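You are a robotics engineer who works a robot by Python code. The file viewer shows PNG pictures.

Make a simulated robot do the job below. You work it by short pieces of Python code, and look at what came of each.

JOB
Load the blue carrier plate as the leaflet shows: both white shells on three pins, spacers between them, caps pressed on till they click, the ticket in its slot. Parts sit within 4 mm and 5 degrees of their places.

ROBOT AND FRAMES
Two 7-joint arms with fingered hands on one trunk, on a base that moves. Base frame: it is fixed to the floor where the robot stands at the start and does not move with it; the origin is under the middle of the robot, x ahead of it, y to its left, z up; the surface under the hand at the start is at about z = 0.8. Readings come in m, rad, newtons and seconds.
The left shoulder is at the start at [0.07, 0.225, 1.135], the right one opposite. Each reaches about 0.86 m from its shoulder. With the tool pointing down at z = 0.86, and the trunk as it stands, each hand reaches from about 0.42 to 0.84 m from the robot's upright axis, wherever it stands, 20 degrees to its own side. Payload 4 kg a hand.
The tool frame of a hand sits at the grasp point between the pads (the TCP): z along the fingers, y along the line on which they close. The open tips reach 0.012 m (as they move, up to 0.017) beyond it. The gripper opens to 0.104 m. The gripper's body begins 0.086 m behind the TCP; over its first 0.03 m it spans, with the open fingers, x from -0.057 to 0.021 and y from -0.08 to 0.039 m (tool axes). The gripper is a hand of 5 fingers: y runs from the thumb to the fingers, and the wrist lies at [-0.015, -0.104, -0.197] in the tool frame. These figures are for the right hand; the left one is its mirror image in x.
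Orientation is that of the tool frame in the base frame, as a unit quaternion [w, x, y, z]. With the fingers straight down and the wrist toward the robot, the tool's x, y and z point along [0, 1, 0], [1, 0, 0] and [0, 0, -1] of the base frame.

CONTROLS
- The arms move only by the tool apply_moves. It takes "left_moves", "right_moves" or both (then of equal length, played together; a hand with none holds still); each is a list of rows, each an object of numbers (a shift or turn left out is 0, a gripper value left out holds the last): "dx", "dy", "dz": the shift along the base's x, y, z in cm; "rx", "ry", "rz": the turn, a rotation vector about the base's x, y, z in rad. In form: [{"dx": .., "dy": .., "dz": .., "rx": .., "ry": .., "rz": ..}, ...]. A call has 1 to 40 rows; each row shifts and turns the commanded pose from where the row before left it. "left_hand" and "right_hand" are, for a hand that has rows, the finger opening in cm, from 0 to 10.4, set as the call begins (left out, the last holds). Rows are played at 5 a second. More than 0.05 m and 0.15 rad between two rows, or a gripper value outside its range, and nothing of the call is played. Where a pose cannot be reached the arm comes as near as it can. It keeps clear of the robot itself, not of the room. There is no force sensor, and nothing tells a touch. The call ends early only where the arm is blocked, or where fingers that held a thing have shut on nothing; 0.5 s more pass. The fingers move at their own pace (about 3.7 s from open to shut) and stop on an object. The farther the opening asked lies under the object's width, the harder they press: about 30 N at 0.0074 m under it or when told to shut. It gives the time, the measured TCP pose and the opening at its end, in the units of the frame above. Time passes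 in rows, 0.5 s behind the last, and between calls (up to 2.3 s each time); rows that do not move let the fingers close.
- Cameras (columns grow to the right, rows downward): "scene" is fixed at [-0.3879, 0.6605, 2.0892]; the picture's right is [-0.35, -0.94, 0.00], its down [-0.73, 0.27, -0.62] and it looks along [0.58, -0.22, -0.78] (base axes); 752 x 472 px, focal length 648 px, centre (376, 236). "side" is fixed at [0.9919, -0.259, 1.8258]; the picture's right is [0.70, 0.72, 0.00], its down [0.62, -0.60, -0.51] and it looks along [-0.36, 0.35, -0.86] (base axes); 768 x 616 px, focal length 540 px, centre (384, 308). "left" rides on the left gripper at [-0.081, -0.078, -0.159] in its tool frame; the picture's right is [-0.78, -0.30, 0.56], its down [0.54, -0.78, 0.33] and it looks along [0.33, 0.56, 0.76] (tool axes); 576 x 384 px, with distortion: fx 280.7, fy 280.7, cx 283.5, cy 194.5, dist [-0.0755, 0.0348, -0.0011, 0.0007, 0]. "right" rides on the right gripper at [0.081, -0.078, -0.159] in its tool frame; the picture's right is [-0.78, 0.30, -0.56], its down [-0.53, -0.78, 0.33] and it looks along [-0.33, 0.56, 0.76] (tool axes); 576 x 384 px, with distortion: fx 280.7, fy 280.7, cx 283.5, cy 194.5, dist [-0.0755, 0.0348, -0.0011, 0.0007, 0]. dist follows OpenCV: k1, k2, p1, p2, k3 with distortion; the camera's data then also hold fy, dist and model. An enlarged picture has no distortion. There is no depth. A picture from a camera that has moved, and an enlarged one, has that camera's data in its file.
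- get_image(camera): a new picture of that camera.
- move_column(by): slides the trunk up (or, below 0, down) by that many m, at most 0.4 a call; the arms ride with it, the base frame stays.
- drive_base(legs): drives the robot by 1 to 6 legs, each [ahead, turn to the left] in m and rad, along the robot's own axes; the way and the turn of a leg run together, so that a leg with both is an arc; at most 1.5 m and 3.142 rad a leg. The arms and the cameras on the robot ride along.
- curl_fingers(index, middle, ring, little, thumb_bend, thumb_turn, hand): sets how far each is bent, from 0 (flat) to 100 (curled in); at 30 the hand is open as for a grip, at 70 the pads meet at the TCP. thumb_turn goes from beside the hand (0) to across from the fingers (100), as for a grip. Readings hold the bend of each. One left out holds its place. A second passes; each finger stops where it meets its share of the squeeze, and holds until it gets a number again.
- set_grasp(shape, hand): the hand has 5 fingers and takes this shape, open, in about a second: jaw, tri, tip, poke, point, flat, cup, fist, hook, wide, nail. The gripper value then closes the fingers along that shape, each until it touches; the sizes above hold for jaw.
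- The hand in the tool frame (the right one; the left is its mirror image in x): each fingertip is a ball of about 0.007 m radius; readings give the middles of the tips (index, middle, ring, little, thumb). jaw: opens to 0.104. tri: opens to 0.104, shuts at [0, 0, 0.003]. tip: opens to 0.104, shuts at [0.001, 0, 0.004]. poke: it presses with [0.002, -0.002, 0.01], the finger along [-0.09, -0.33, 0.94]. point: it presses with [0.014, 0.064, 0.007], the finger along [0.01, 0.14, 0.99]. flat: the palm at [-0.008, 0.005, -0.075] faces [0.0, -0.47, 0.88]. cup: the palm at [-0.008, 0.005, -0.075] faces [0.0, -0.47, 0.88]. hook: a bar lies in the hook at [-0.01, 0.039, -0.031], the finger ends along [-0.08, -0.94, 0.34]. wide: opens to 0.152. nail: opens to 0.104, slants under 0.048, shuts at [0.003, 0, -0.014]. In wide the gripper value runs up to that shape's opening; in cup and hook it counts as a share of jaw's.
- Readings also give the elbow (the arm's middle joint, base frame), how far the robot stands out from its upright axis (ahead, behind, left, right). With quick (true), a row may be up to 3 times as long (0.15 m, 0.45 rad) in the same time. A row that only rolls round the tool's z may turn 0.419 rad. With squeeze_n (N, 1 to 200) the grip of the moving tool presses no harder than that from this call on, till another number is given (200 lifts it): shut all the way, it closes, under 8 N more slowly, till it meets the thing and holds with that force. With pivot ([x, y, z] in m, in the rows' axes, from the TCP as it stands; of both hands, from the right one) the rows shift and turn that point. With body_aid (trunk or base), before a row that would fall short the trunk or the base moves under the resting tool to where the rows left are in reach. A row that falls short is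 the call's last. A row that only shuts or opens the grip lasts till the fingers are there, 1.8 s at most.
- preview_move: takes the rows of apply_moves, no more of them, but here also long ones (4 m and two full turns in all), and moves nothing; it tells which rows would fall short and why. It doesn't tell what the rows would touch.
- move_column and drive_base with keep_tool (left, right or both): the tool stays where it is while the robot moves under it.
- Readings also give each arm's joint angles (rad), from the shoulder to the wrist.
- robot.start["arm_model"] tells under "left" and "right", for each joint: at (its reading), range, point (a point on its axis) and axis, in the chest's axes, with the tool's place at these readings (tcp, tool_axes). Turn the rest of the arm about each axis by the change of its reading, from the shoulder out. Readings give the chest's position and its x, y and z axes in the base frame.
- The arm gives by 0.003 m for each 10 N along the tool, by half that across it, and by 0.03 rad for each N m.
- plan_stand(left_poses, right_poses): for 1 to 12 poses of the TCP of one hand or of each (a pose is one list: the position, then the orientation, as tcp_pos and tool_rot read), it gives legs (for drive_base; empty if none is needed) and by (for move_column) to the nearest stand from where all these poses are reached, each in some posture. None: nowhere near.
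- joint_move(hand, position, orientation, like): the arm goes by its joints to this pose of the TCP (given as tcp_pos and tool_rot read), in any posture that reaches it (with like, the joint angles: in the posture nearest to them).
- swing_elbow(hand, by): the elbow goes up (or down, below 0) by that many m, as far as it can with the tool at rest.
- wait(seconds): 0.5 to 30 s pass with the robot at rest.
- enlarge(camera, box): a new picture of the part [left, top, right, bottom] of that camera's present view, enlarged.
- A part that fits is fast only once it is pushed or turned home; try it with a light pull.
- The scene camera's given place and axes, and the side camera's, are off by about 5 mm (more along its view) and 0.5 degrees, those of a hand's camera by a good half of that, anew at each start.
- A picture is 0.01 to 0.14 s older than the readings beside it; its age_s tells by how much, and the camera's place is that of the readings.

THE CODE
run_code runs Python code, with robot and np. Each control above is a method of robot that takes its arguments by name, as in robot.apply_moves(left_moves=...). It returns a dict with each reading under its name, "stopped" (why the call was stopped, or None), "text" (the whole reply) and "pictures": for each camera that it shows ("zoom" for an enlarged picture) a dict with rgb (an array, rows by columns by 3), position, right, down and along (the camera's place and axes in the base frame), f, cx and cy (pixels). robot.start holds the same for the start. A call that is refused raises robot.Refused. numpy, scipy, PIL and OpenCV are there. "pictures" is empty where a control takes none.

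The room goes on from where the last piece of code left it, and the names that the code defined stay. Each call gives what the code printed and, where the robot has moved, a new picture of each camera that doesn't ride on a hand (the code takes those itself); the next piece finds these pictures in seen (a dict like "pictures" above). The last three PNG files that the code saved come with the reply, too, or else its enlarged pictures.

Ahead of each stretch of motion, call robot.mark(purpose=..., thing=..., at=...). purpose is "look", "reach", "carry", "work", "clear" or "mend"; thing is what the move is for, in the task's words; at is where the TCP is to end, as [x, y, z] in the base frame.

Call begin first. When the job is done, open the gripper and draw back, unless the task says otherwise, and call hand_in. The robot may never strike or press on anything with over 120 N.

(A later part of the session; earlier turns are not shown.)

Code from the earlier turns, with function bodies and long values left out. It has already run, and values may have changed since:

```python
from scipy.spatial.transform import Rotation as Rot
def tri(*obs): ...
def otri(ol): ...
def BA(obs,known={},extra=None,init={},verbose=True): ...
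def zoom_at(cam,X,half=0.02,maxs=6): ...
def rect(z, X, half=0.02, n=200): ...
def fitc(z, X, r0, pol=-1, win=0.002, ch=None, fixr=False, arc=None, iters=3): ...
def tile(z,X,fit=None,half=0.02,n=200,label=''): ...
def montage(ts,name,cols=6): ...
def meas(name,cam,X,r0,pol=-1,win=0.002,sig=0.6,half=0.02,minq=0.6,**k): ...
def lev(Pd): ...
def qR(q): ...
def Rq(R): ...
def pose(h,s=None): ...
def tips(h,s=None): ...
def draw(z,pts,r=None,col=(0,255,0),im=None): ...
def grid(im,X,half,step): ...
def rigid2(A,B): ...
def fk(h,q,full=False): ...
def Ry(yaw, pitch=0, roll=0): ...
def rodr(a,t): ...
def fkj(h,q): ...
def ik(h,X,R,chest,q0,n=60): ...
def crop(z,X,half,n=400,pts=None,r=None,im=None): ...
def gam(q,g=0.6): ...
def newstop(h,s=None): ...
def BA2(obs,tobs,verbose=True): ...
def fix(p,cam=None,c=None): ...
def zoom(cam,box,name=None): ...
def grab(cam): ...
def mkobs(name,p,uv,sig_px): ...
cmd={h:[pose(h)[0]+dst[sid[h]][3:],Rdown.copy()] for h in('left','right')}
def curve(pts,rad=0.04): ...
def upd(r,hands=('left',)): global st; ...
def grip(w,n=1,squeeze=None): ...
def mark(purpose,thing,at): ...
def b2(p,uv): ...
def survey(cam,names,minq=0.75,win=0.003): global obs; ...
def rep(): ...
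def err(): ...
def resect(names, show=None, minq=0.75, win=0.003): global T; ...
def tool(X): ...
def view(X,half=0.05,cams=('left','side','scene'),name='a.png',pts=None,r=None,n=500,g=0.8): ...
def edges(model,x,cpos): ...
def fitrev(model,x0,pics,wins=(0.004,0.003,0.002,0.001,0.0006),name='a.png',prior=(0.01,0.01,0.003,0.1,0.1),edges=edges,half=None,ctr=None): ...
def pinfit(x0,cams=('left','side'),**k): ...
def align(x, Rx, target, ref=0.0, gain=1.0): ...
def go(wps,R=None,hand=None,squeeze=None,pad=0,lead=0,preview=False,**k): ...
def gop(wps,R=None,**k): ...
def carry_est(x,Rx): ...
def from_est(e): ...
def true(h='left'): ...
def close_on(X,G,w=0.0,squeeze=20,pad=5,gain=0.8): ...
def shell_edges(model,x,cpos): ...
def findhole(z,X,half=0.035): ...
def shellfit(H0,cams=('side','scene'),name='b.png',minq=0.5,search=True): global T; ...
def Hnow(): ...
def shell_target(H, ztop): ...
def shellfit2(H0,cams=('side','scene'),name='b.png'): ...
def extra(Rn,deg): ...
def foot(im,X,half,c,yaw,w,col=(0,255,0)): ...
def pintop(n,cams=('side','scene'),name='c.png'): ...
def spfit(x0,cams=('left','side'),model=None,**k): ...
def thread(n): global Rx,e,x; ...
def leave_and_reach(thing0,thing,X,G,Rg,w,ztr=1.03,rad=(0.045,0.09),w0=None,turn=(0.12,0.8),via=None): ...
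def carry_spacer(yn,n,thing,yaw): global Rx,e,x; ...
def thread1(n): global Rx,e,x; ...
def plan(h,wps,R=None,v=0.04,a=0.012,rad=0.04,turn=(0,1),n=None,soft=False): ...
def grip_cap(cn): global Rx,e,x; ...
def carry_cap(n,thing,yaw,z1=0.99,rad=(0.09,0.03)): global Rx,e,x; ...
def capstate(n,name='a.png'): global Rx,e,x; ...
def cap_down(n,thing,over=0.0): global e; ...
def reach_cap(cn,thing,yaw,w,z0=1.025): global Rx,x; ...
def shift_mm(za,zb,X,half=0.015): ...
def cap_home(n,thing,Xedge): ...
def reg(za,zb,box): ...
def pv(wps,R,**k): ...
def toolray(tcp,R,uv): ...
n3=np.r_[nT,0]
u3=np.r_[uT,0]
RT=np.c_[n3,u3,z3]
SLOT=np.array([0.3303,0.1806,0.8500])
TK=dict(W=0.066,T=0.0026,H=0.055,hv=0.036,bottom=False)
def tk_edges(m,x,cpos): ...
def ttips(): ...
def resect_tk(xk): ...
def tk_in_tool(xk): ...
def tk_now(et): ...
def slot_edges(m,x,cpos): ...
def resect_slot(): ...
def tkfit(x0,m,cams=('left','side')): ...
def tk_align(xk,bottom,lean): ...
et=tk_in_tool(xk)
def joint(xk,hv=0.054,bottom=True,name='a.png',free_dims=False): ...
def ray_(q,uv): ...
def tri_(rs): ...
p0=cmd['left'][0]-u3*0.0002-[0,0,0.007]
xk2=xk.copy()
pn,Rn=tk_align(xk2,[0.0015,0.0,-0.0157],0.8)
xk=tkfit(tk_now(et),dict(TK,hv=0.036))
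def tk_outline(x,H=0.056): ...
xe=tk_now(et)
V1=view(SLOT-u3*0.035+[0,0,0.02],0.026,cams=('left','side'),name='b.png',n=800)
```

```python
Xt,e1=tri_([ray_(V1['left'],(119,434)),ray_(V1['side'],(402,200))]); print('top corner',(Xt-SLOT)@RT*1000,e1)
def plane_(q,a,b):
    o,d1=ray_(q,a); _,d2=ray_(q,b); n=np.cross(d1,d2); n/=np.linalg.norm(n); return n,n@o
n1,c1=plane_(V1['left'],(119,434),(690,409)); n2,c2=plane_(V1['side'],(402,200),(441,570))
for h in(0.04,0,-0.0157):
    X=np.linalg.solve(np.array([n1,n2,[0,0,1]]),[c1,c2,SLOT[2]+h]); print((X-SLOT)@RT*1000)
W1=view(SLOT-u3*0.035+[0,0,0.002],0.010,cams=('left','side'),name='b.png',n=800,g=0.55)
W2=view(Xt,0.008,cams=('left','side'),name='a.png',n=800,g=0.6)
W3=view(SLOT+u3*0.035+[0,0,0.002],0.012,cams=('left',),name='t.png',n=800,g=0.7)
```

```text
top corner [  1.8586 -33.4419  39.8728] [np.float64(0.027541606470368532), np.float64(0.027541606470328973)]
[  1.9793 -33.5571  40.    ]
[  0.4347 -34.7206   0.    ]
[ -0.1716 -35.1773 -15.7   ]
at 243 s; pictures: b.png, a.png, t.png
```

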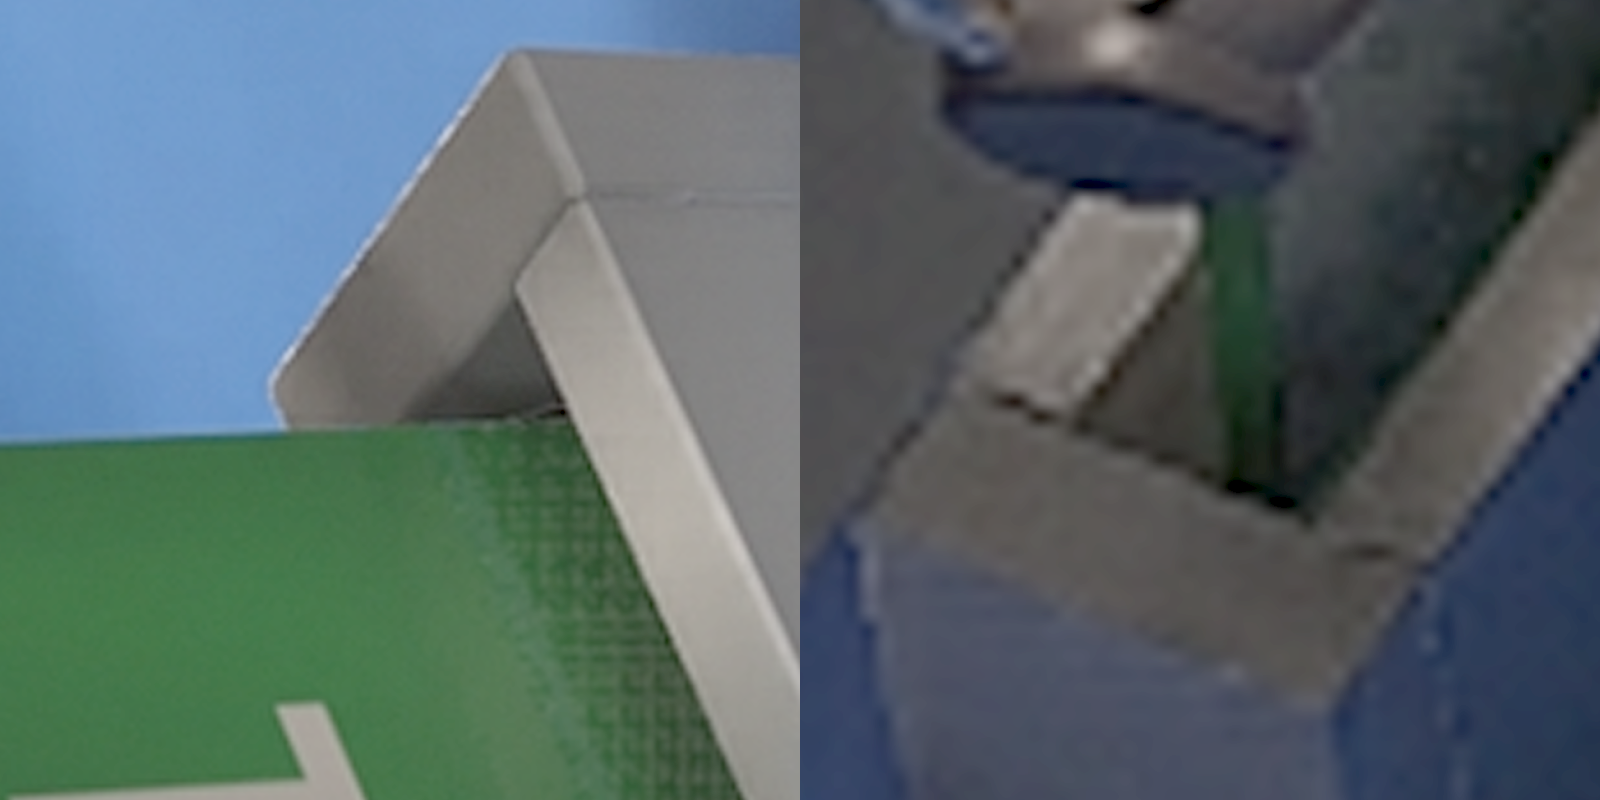

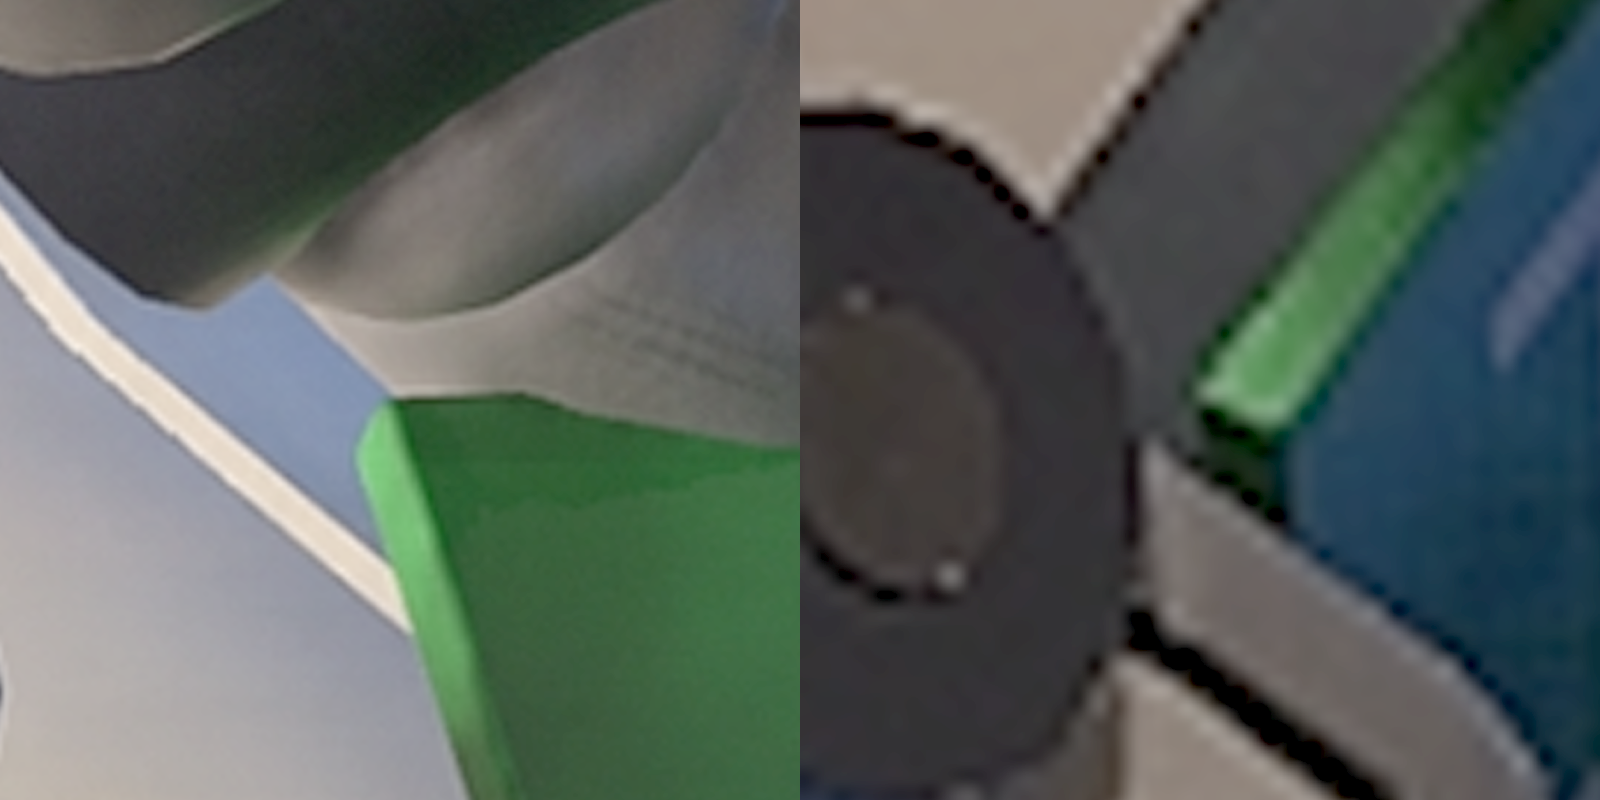

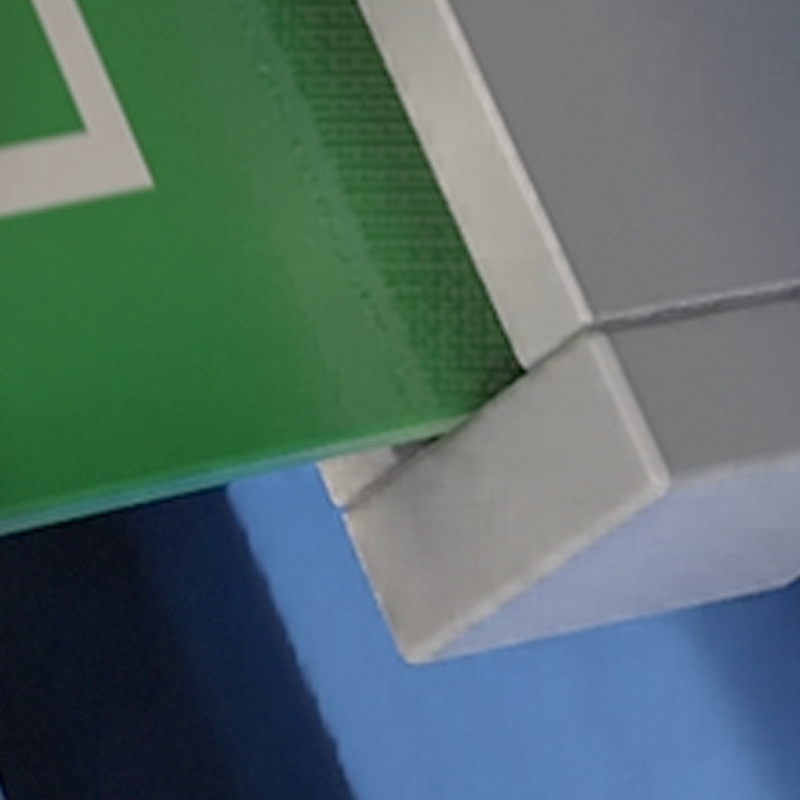

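```python
Xt,e1=tri_([ray_(W2['left'],(392,400)),ray_(W2['side'],(393,397))]); print('top corner',(Xt-SLOT)@RT*1000,e1)
def plane2(r1,r2):
    n=np.cross(r1[1],r2[1]); n/=np.linalg.norm(n); return n,n@r1[0]
n1,c1=plane2(ray_(W2['left'],(392,400)),ray_(W1['left'],(400,425))); n2,c2=plane2(ray_(W2['side'],(393,397)),ray_(W1['side'],(411,350)))
for h in(0.04,0,-0.0157):
    X=np.linalg.solve(np.array([n1,n2,[0,0,1]]),[c1,c2,SLOT[2]+h]); print('-u edge',(X-SLOT)@RT*1000)
n4,c4=plane2(ray_(W3['left'],(0,514)),ray_(W3['left'],(470,412)))
for h,u in((0.04,0.0361),(0,0.0352),(-0.0157,0.0348)):
    X=np.linalg.solve(np.array([n4,u3,[0,0,1]]),[c4,SLOT@u3+u,SLOT[2]+h]); print('+u edge',(X-SLOT)@RT*1000)
xk=tkfit(xe,dict(TK,hv=0.036),cams=('left',))
```

```text
top corner [  1.8178 -33.4907  40.039 ] [np.float64(0.06549415394247998), np.float64(0.06549415394250295)]
-u edge [  1.5421 -33.2098  40.    ]
-u edge [ -0.2035 -34.187    0.    ]
-u edge [ -0.8886 -34.5706 -15.7   ]
+u edge [ 1.5234 36.1    40.    ]
+u edge [ 1.9643 35.2     0.    ]
+u edge [  2.3106  34.8    -15.7   ]
  left [(0, '1.00', 0.06), (1, '0.85', -0.06), (2, '0.90', 0.01), (3, '0.70', -0.08)]
top (n,u,z) mm [-0.3481  2.0174 41.6991] rot deg [1.4119 5.78   3.8005]
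bottom corners [[-3.76, -31.71, -14.98], [-8.3, 38.12, -13.02]]
at 243 s; pictures: a.png
```

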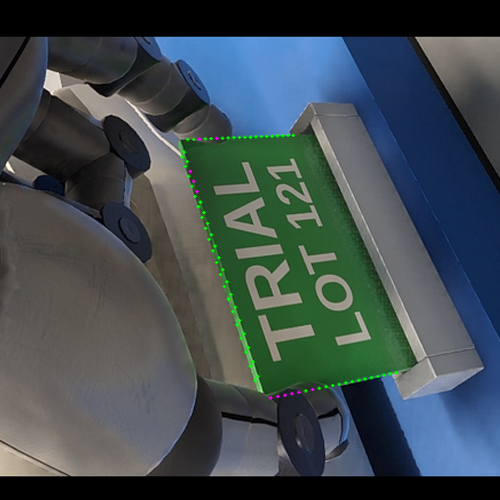

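```python
p,R=cmd['left']; piv=p+R@np.array([0,0,0.0033])
D=Rot.from_rotvec(u3*np.radians(-3.5)).as_matrix()
p1=piv+D@(p-piv)+n3*0.0002-u3*0.0006
mark('carry','ticket',list(p1))
rv=u3*np.radians(-3.5); d=(p1-p)*100
fr=[0,0.3,0.4,0.3,0,0]; dz=[0.10,0.03,0,0,-0.08,-0.06]
rows=[dict(dx=d[0]*f,dy=d[1]*f,dz=d[2]*f+z,rx=rv[0]*f,ry=rv[1]*f,rz=rv[2]*f) for f,z in zip(fr,dz)]
t=robot.preview_move(left_moves=rows)['text']; print(t[:200]); assert t.startswith('every row')
r=robot.apply_moves(left_moves=rows); cmd['left']=[p1+[0,0,sum(dz)/100],D@R]; upd(r)
resect_slot(); xe=tk_now(et); print((xe[:3]-SLOT)@RT*1000,np.degrees(xe[3:]))
W1=view(SLOT-u3*0.035+[0,0,0.002],0.010,cams=('left','side'),name='b.png',n=800,g=0.55)
W2=view(Xt,0.008,cams=('left','side'),name='a.png',n=800,g=0.6)
W3=view(SLOT+u3*0.035+[0,0,0.002],0.012,cams=('left',),name='t.png',n=800,g=0.7)
```

```text
every row is in reach
left fingertips at the last pose, as now bent (base frame): [[0.346, 0.146, 0.878], [0.306, 0.176, 0.934], [0.315, 0.181, 0.95], [0.321, 0.185, 0.96], [0.319, 0.221, 0.877]]
t 244.4 stopped None pos [0.3313 0.1827 0.8801] read-cmd mm [ 2.1  0.  -2. ] mrad [ 1.  -1.9  2. ] w 0.0661 chest [0.0003, -0.0008, 1.3758]
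  left [(0, '1.00', -0.03), (1, '1.00', 0.02), (2, '0.31', -0.19), (3, '0.19', -0.03), (4, '1.00', -0.03), (5, '0.62', 0.12), (6, '1.00', 0.01), (7, '1.00', 0.01)]
hand pose fix mm [ 2.0273 -1.3069  1.9852] [ 0.0057  0.     -0.0025]
true [0.3331 0.1815 0.8827] true-cmd mm [ 3.8 -1.2  0.6] mrad [ 1.5 -2.2  0.8]
[ 2.6173  0.6789 40.8487] [-0.4514 -2.0019  0.1231]
at 244 s; pictures: scene, side, b.png, a.png, t.png
```

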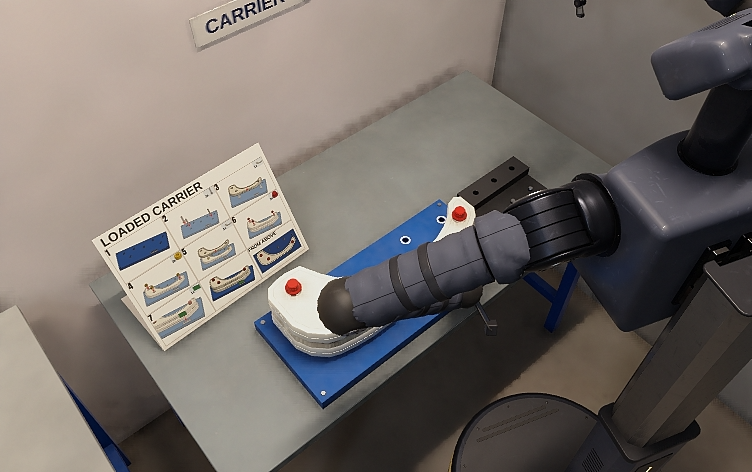

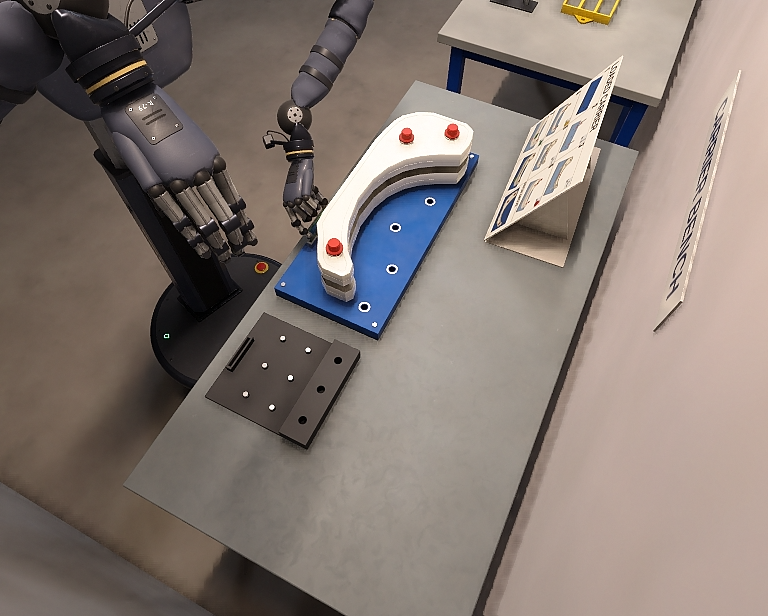

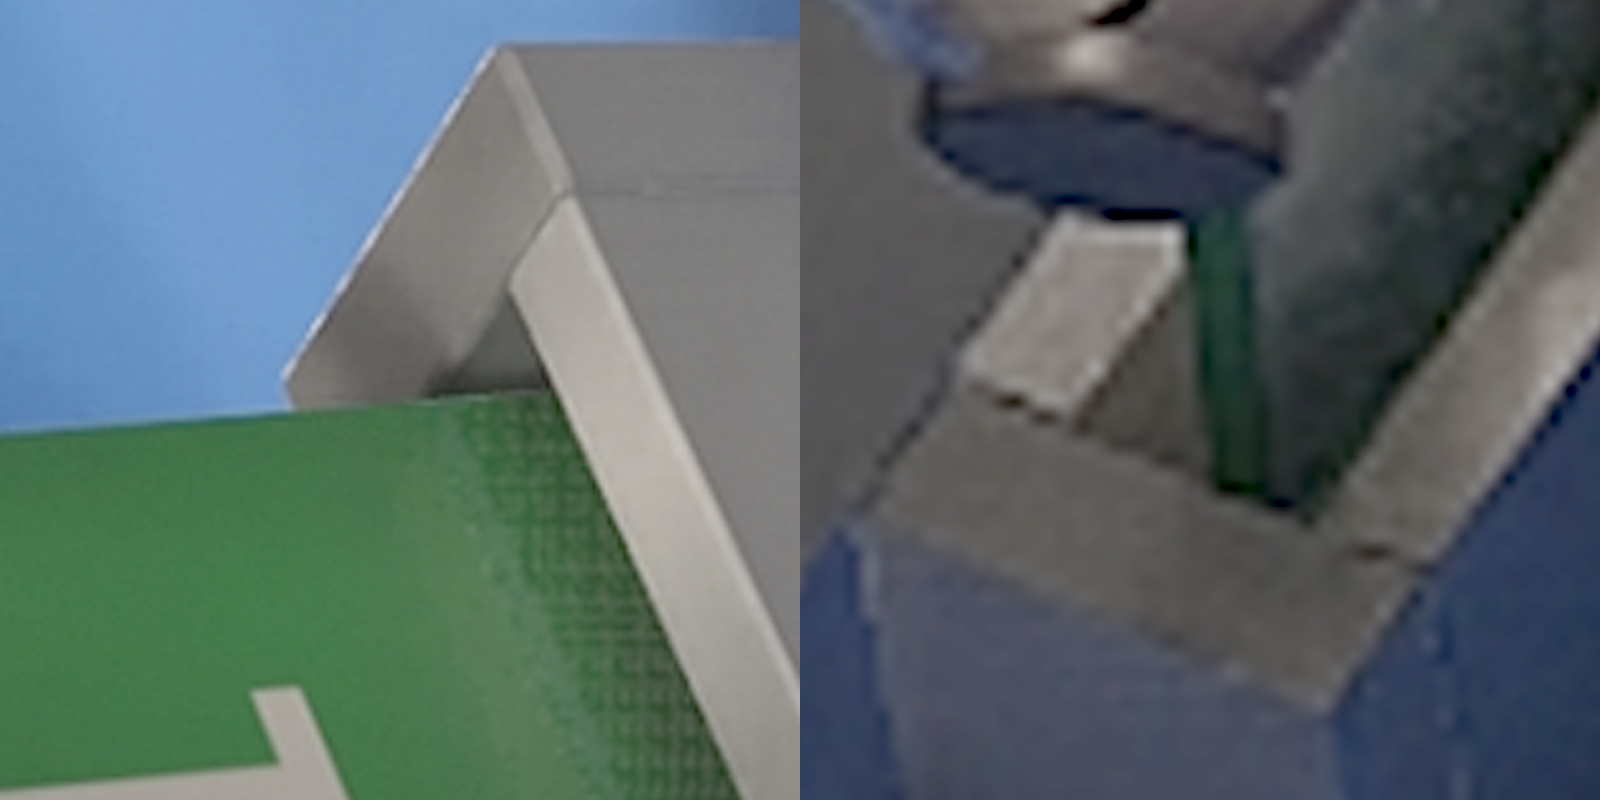

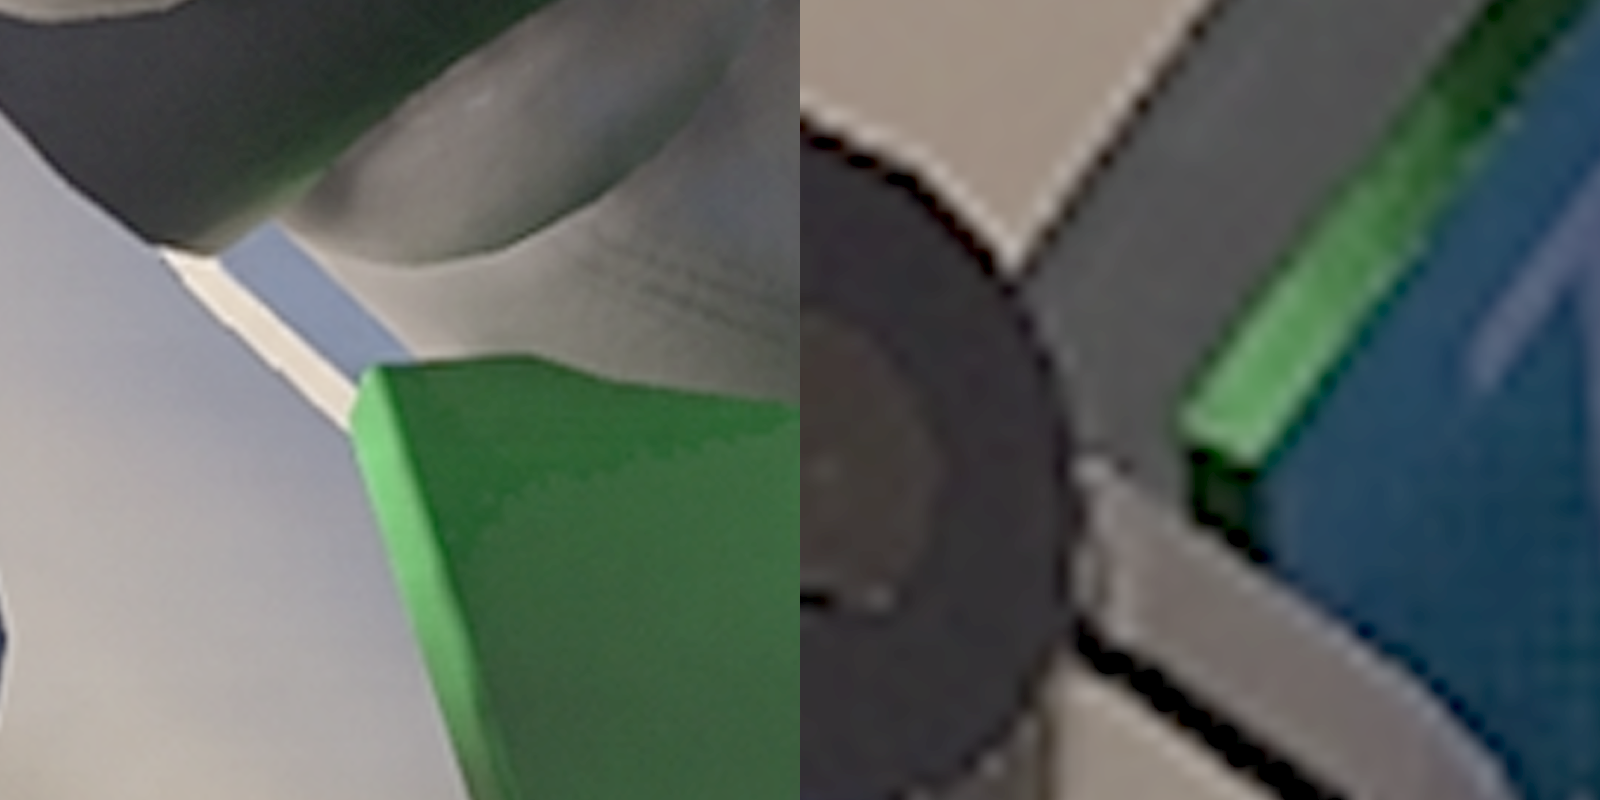

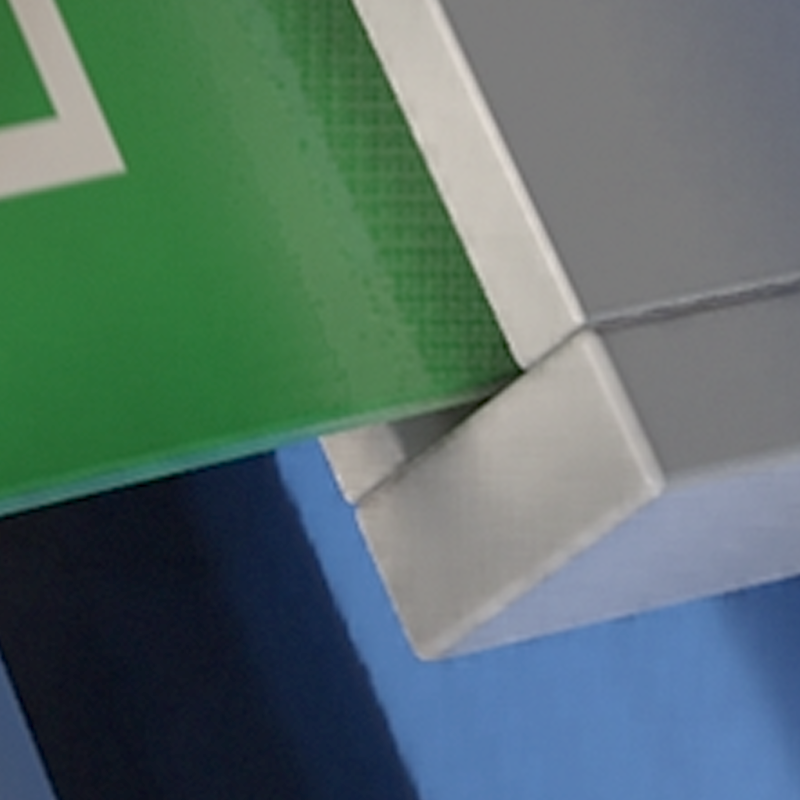

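```python
Xt2,e1=tri_([ray_(W2['left'],(376,366)),ray_(W2['side'],(377,425))]); print('top corner',(Xt2-SLOT)@RT*1000,e1)
n1,c1=plane2(ray_(W2['left'],(376,366)),ray_(W1['left'],(400,403))); n2,c2=plane2(ray_(W2['side'],(377,425)),ray_(W1['side'],(396,350)))
for h in(0.04,0,-0.0157):
    X=np.linalg.solve(np.array([n1,n2,[0,0,1]]),[c1,c2,SLOT[2]+h]); print('-u edge',(X-SLOT)@RT*1000)
print(n1@RT,n2@RT)
n4,c4=plane2(ray_(W3['left'],(0,498)),ray_(W3['left'],(500,383)))
print(n4@RT)
for h,nn in((0.04,0.0016),(0,0.0),(-0.0157,-0.0005)):
    X=np.linalg.solve(np.array([n4,n3,[0,0,1]]),[c4,SLOT@n3+nn,SLOT[2]+h]); print('+u edge',(X-SLOT)@RT*1000)
# centre line of the green edge strip in the side camera
zs=zoom_at('side',SLOT-u3*0.035+[0,0,0.02],0.026); q=crop(zs,SLOT-u3*0.035+[0,0,0.02],0.026,1000)
im=q['rgb'].astype(float); G=np.clip(im[...,1]-np.maximum(im[...,0],im[...,2]),0,None)
montage([gam(q,0.55)['rgb'],np.repeat(np.clip(G*12,0,255).astype(np.uint8)[...,None],3,2)],'a.png',2)
V=view(SLOT+[0,0,0.02],0.06,cams=('left','scene'),name='b.png',n=900)
```

```text
top corner [  1.8629 -34.4006  40.2945] [np.float64(0.00796875320174835), np.float64(0.007968753201647267)]
-u edge [  1.816  -34.3716  40.    ]
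-u edge [ -0.1469 -34.8993   0.    ]
-u edge [ -0.9173 -35.1065 -15.7   ]
[ 0.5829  0.8116 -0.0393] [-0.8162 -0.5758  0.0476]
[ 0.2563  0.9665 -0.0124]
+u edge [ 1.6    35.2322 40.    ]
+u edge [-0.     35.1434  0.    ]
+u edge [ -0.5     35.0746 -15.7   ]
at 244 s; pictures: a.png, b.png
```

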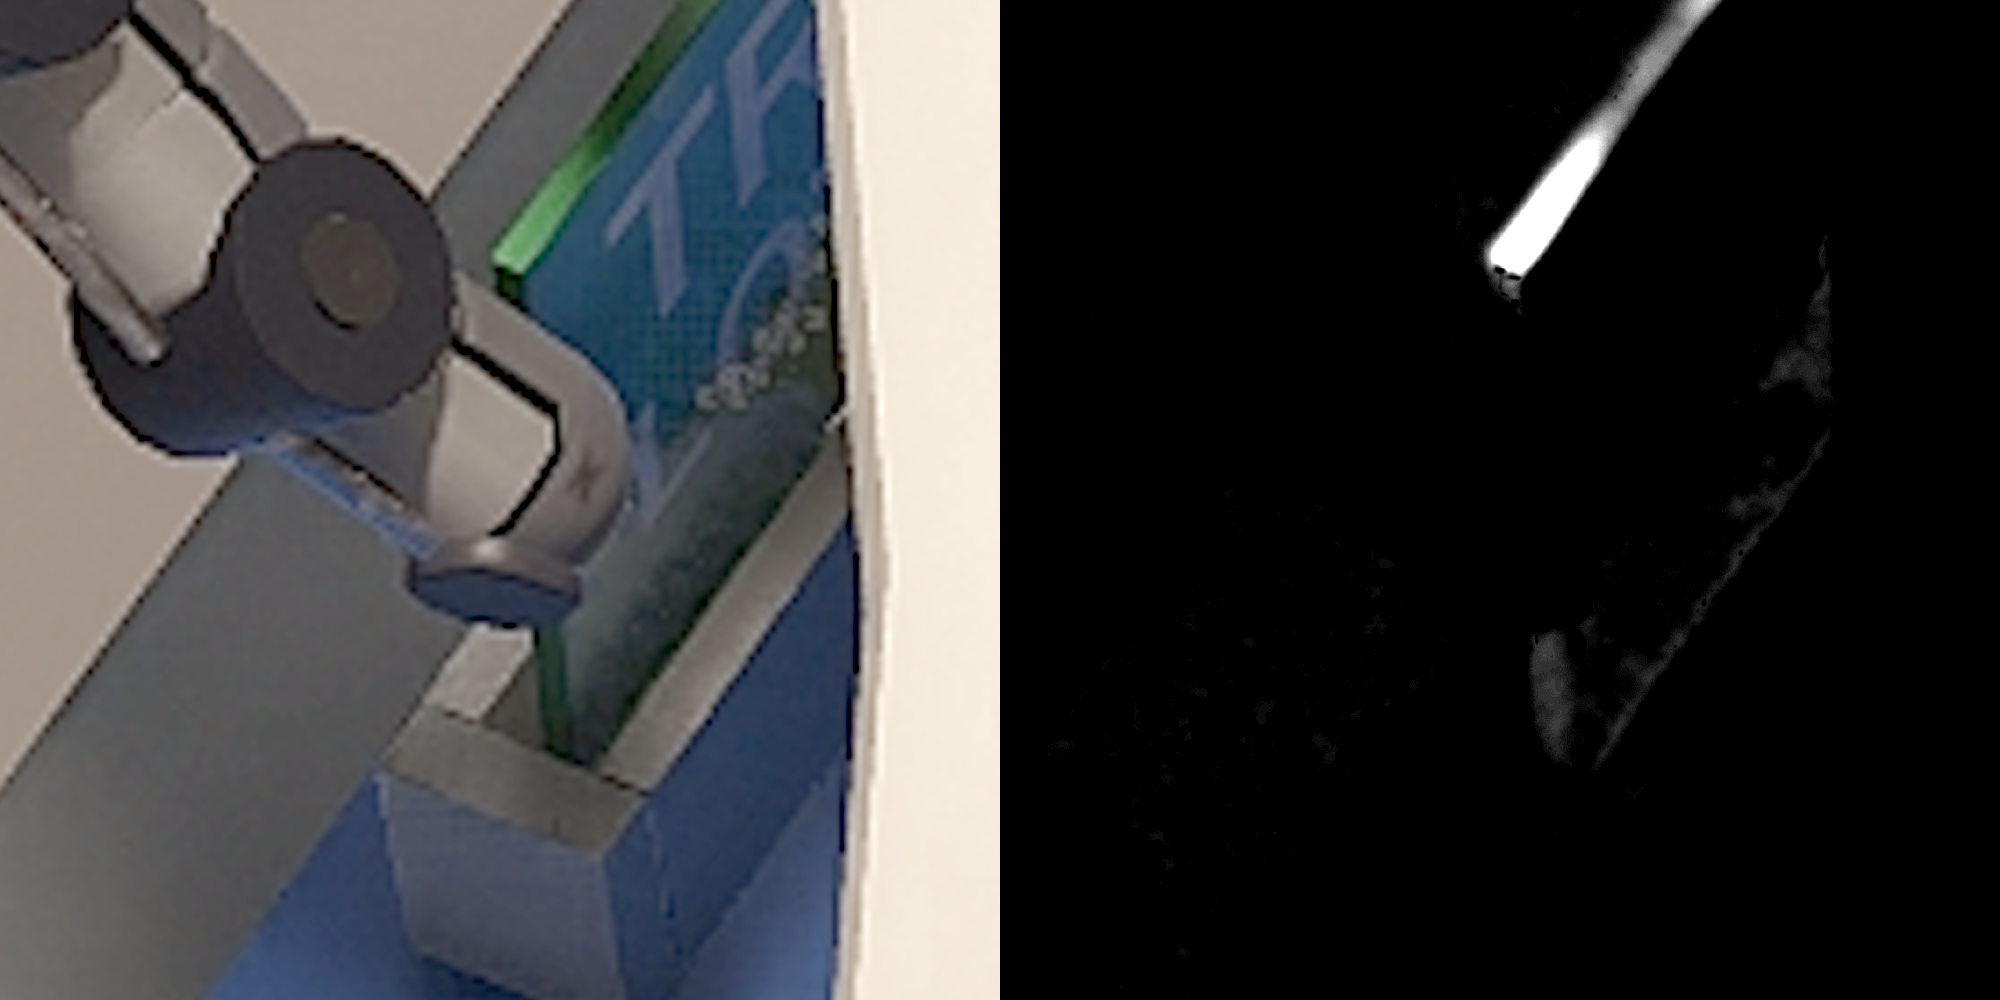

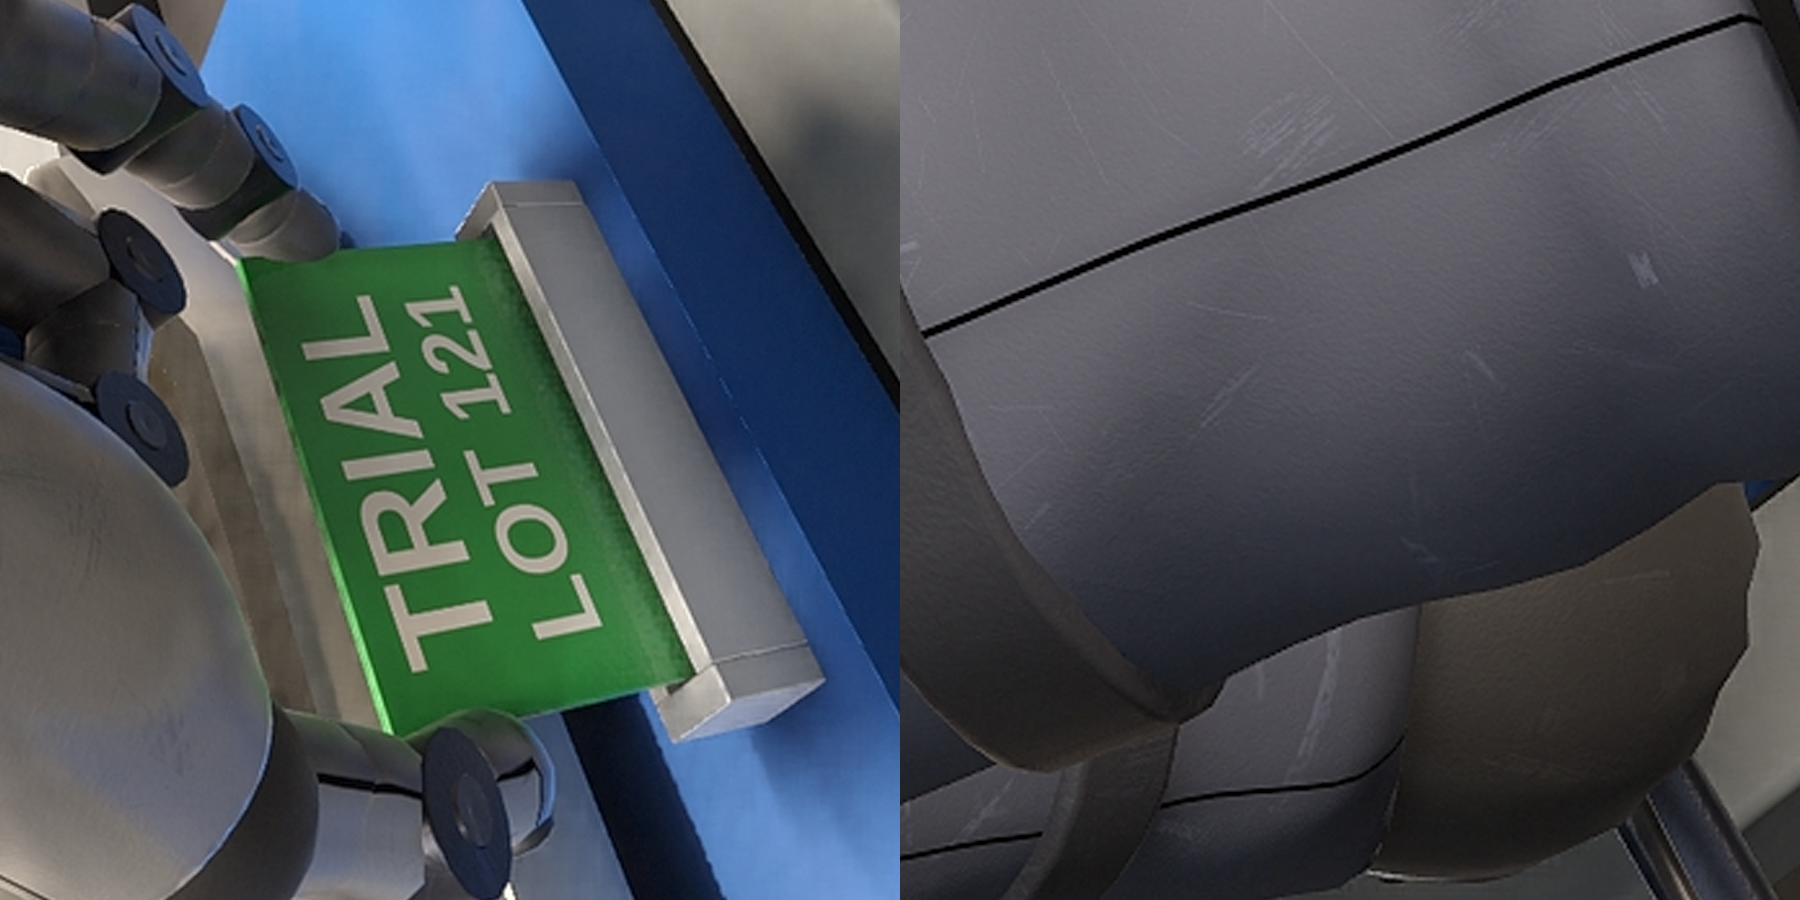

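```python
p1=cmd['left'][0]-n3*0.0018-u3*0.0002-[0,0,0.0003]
mark('carry','ticket',list(p1))
r=gop([p1],n=2,pad=0)
resect_slot(); xe=tk_now(et); print((xe[:3]-SLOT)@RT*1000,np.degrees(xe[3:]))
W1=view(SLOT-u3*0.035+[0,0,0.002],0.010,cams=('left','side'),name='b.png',n=800,g=0.55)
W2=view(Xt,0.008,cams=('left','side'),name='a.png',n=800,g=0.6)
W3=view(SLOT+u3*0.035+[0,0,0.002],0.012,cams=('left',),name='t.png',n=800,g=0.7)
```

```text
2 in reach
t 245.1 stopped None pos [0.3299 0.1812 0.8804] read-cmd mm [ 2.3 -0.7 -1.4] mrad [ 1.  -1.9  2. ] w 0.0661 chest [0.0003, -0.0008, 1.3758]
  left [(0, '1.00', -0.02), (1, '1.00', 0.03), (2, '0.38', -0.24), (3, '0.19', 0.01), (4, '1.00', -0.04), (5, '0.75', 0.18), (6, '1.00', -0.0), (7, '1.00', 0.02)]
hand pose fix mm [ 1.2849 -1.4556  2.081 ] [ 0.0081 -0.0006 -0.0043]
true [0.3312 0.1808 0.8824] true-cmd mm [ 3.6 -1.1  0.7] mrad [ 2.  -3.2  0.9]
[ 0.63    0.6458 40.5954] [-0.4385 -2.0646  0.1277]
at 245 s; pictures: scene, side, b.png, a.png, t.png
```

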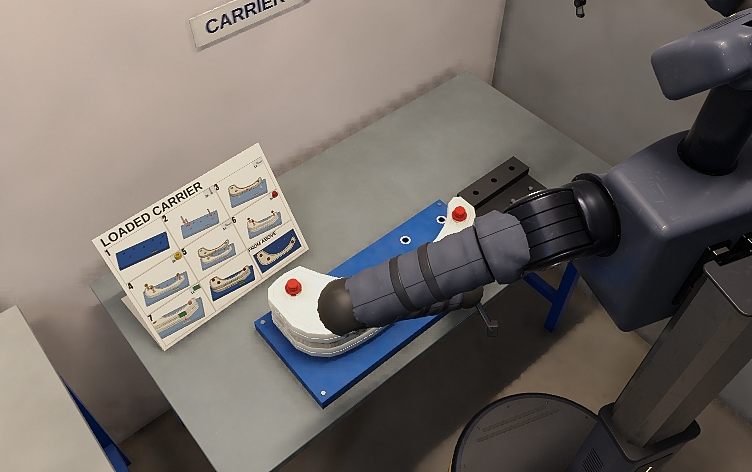

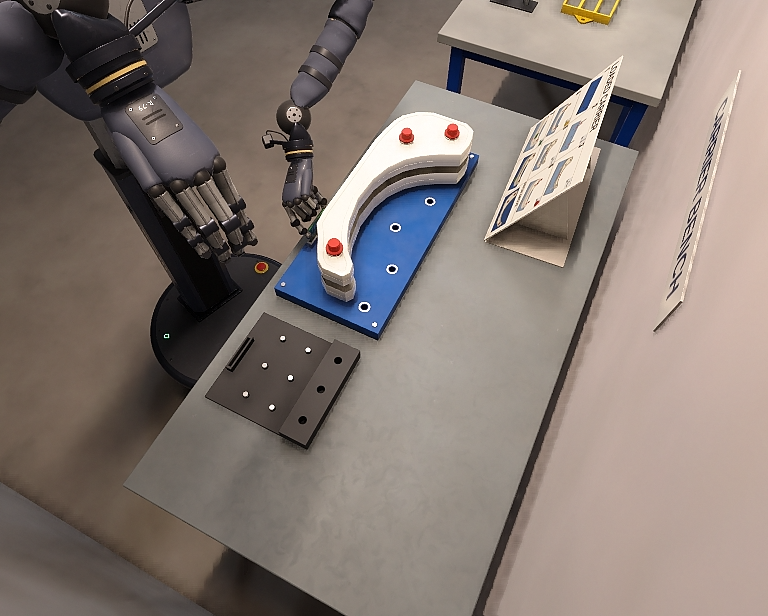

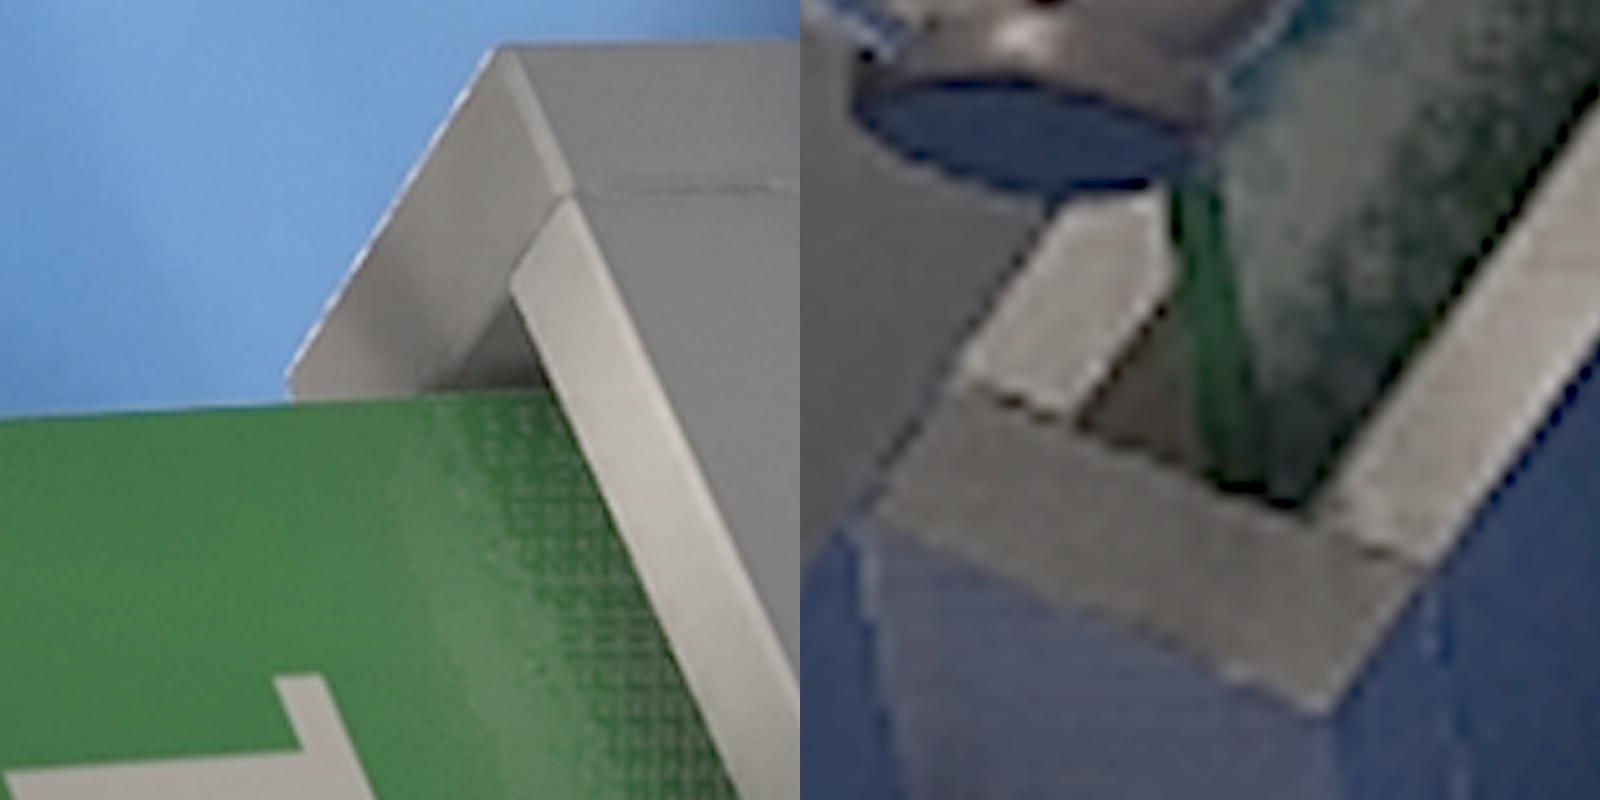

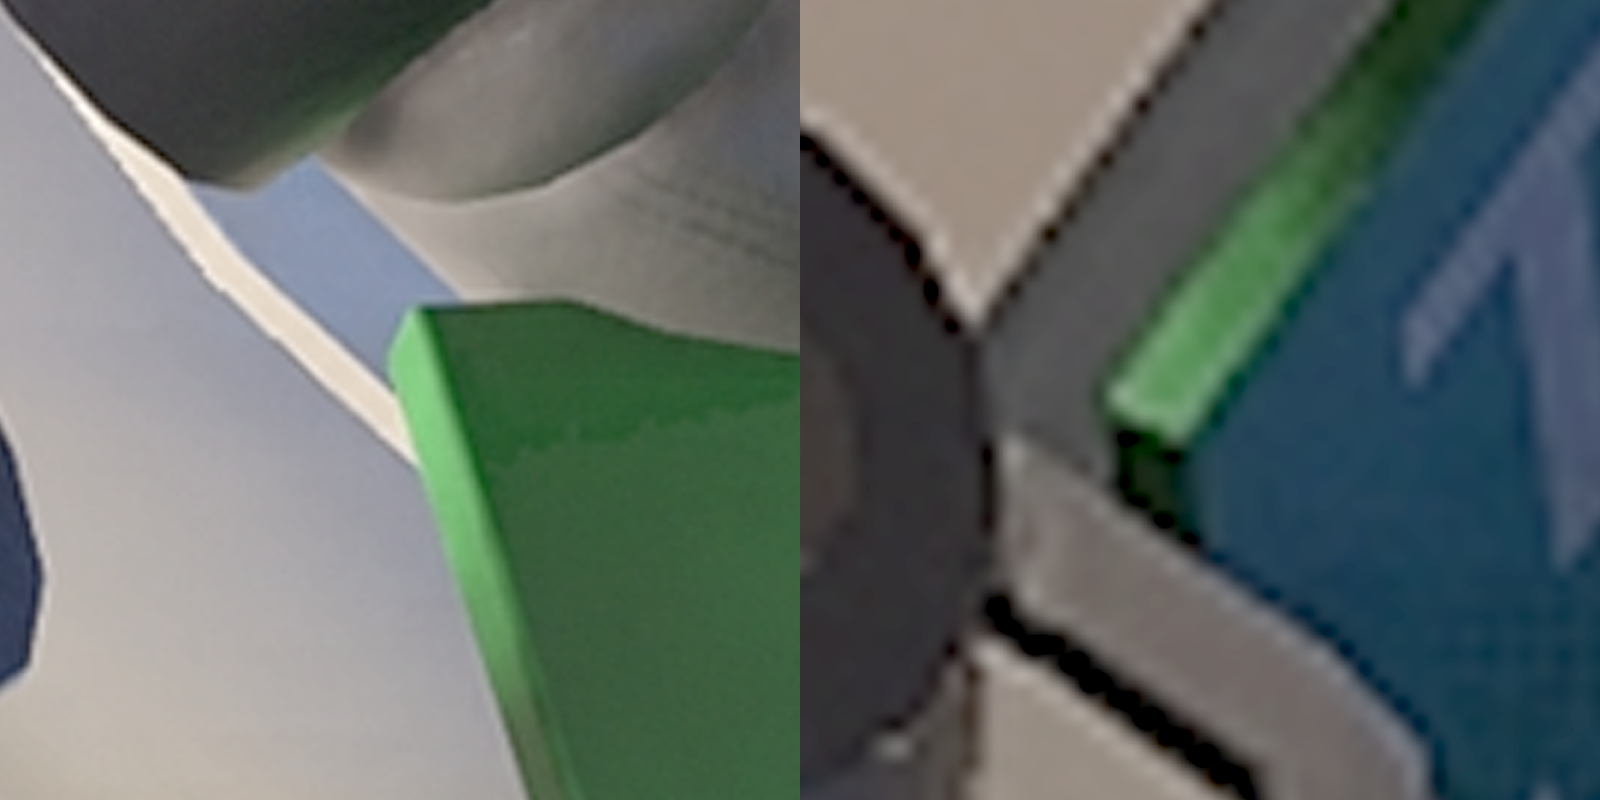

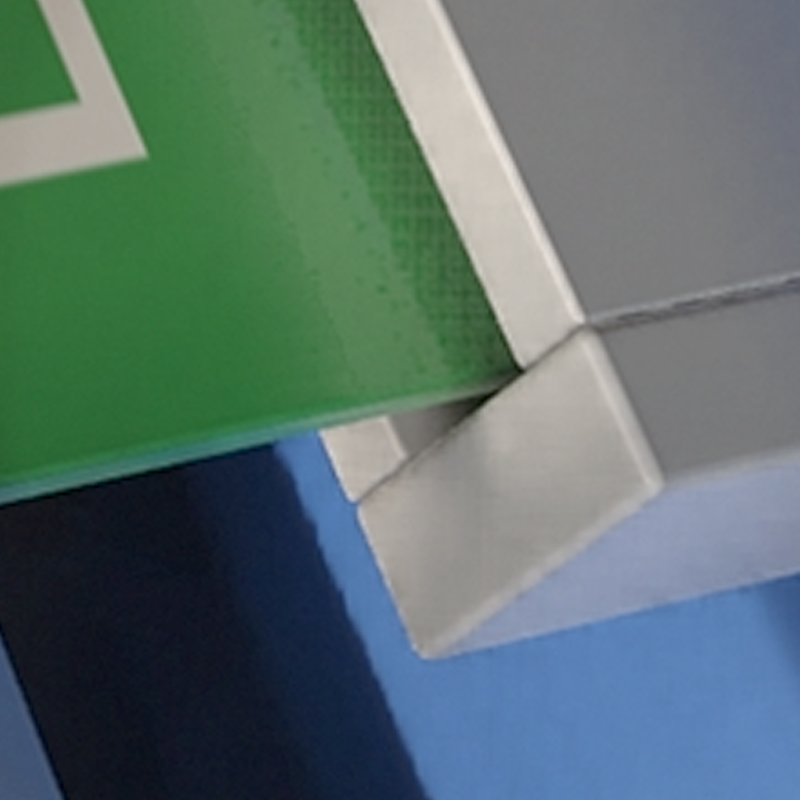

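```python
Xt2,e1=tri_([ray_(W2['left'],(417,308)),ray_(W2['side'],(303,400))]); print('top corner',(Xt2-SLOT)@RT*1000,e1)
n1,c1=plane2(ray_(W2['left'],(417,308)),ray_(W1['left'],(400,397))); n2,c2=plane2(ray_(W2['side'],(303,400)),ray_(W1['side'],(386,350)))
for h in(0.04,0,-0.0157):
    X=np.linalg.solve(np.array([n1,n2,[0,0,1]]),[c1,c2,SLOT[2]+h]); print('-u edge',(X-SLOT)@RT*1000)
n4,c4=plane2(ray_(W3['left'],(0,486)),ray_(W3['left'],(500,377)))
print(n1@RT,n2@RT,n4@RT)
# the leaflet's step 7 and the view from above, for how deep the ticket sits
a=robot.enlarge(camera='scene',box=[140,285,215,340])['pictures']['zoom']['rgb']; b=robot.enlarge(camera='scene',box=[240,222,315,277])['pictures']['zoom']['rgb']
montage([a,b],'a.png',2)
```

```text
top corner [  0.0295 -34.3718  39.9905] [np.float64(0.05277034605706565), np.float64(0.052770346057059776)]
-u edge [  0.2892 -34.6263  40.    ]
-u edge [ -0.2924 -34.9143   0.    ]
-u edge [ -0.5206 -35.0274 -15.7   ]
[ 0.5909  0.8066 -0.0144] [-0.7929 -0.6092  0.0159] [ 0.261   0.9653 -0.0024]
at 245 s; pictures: a.png
```

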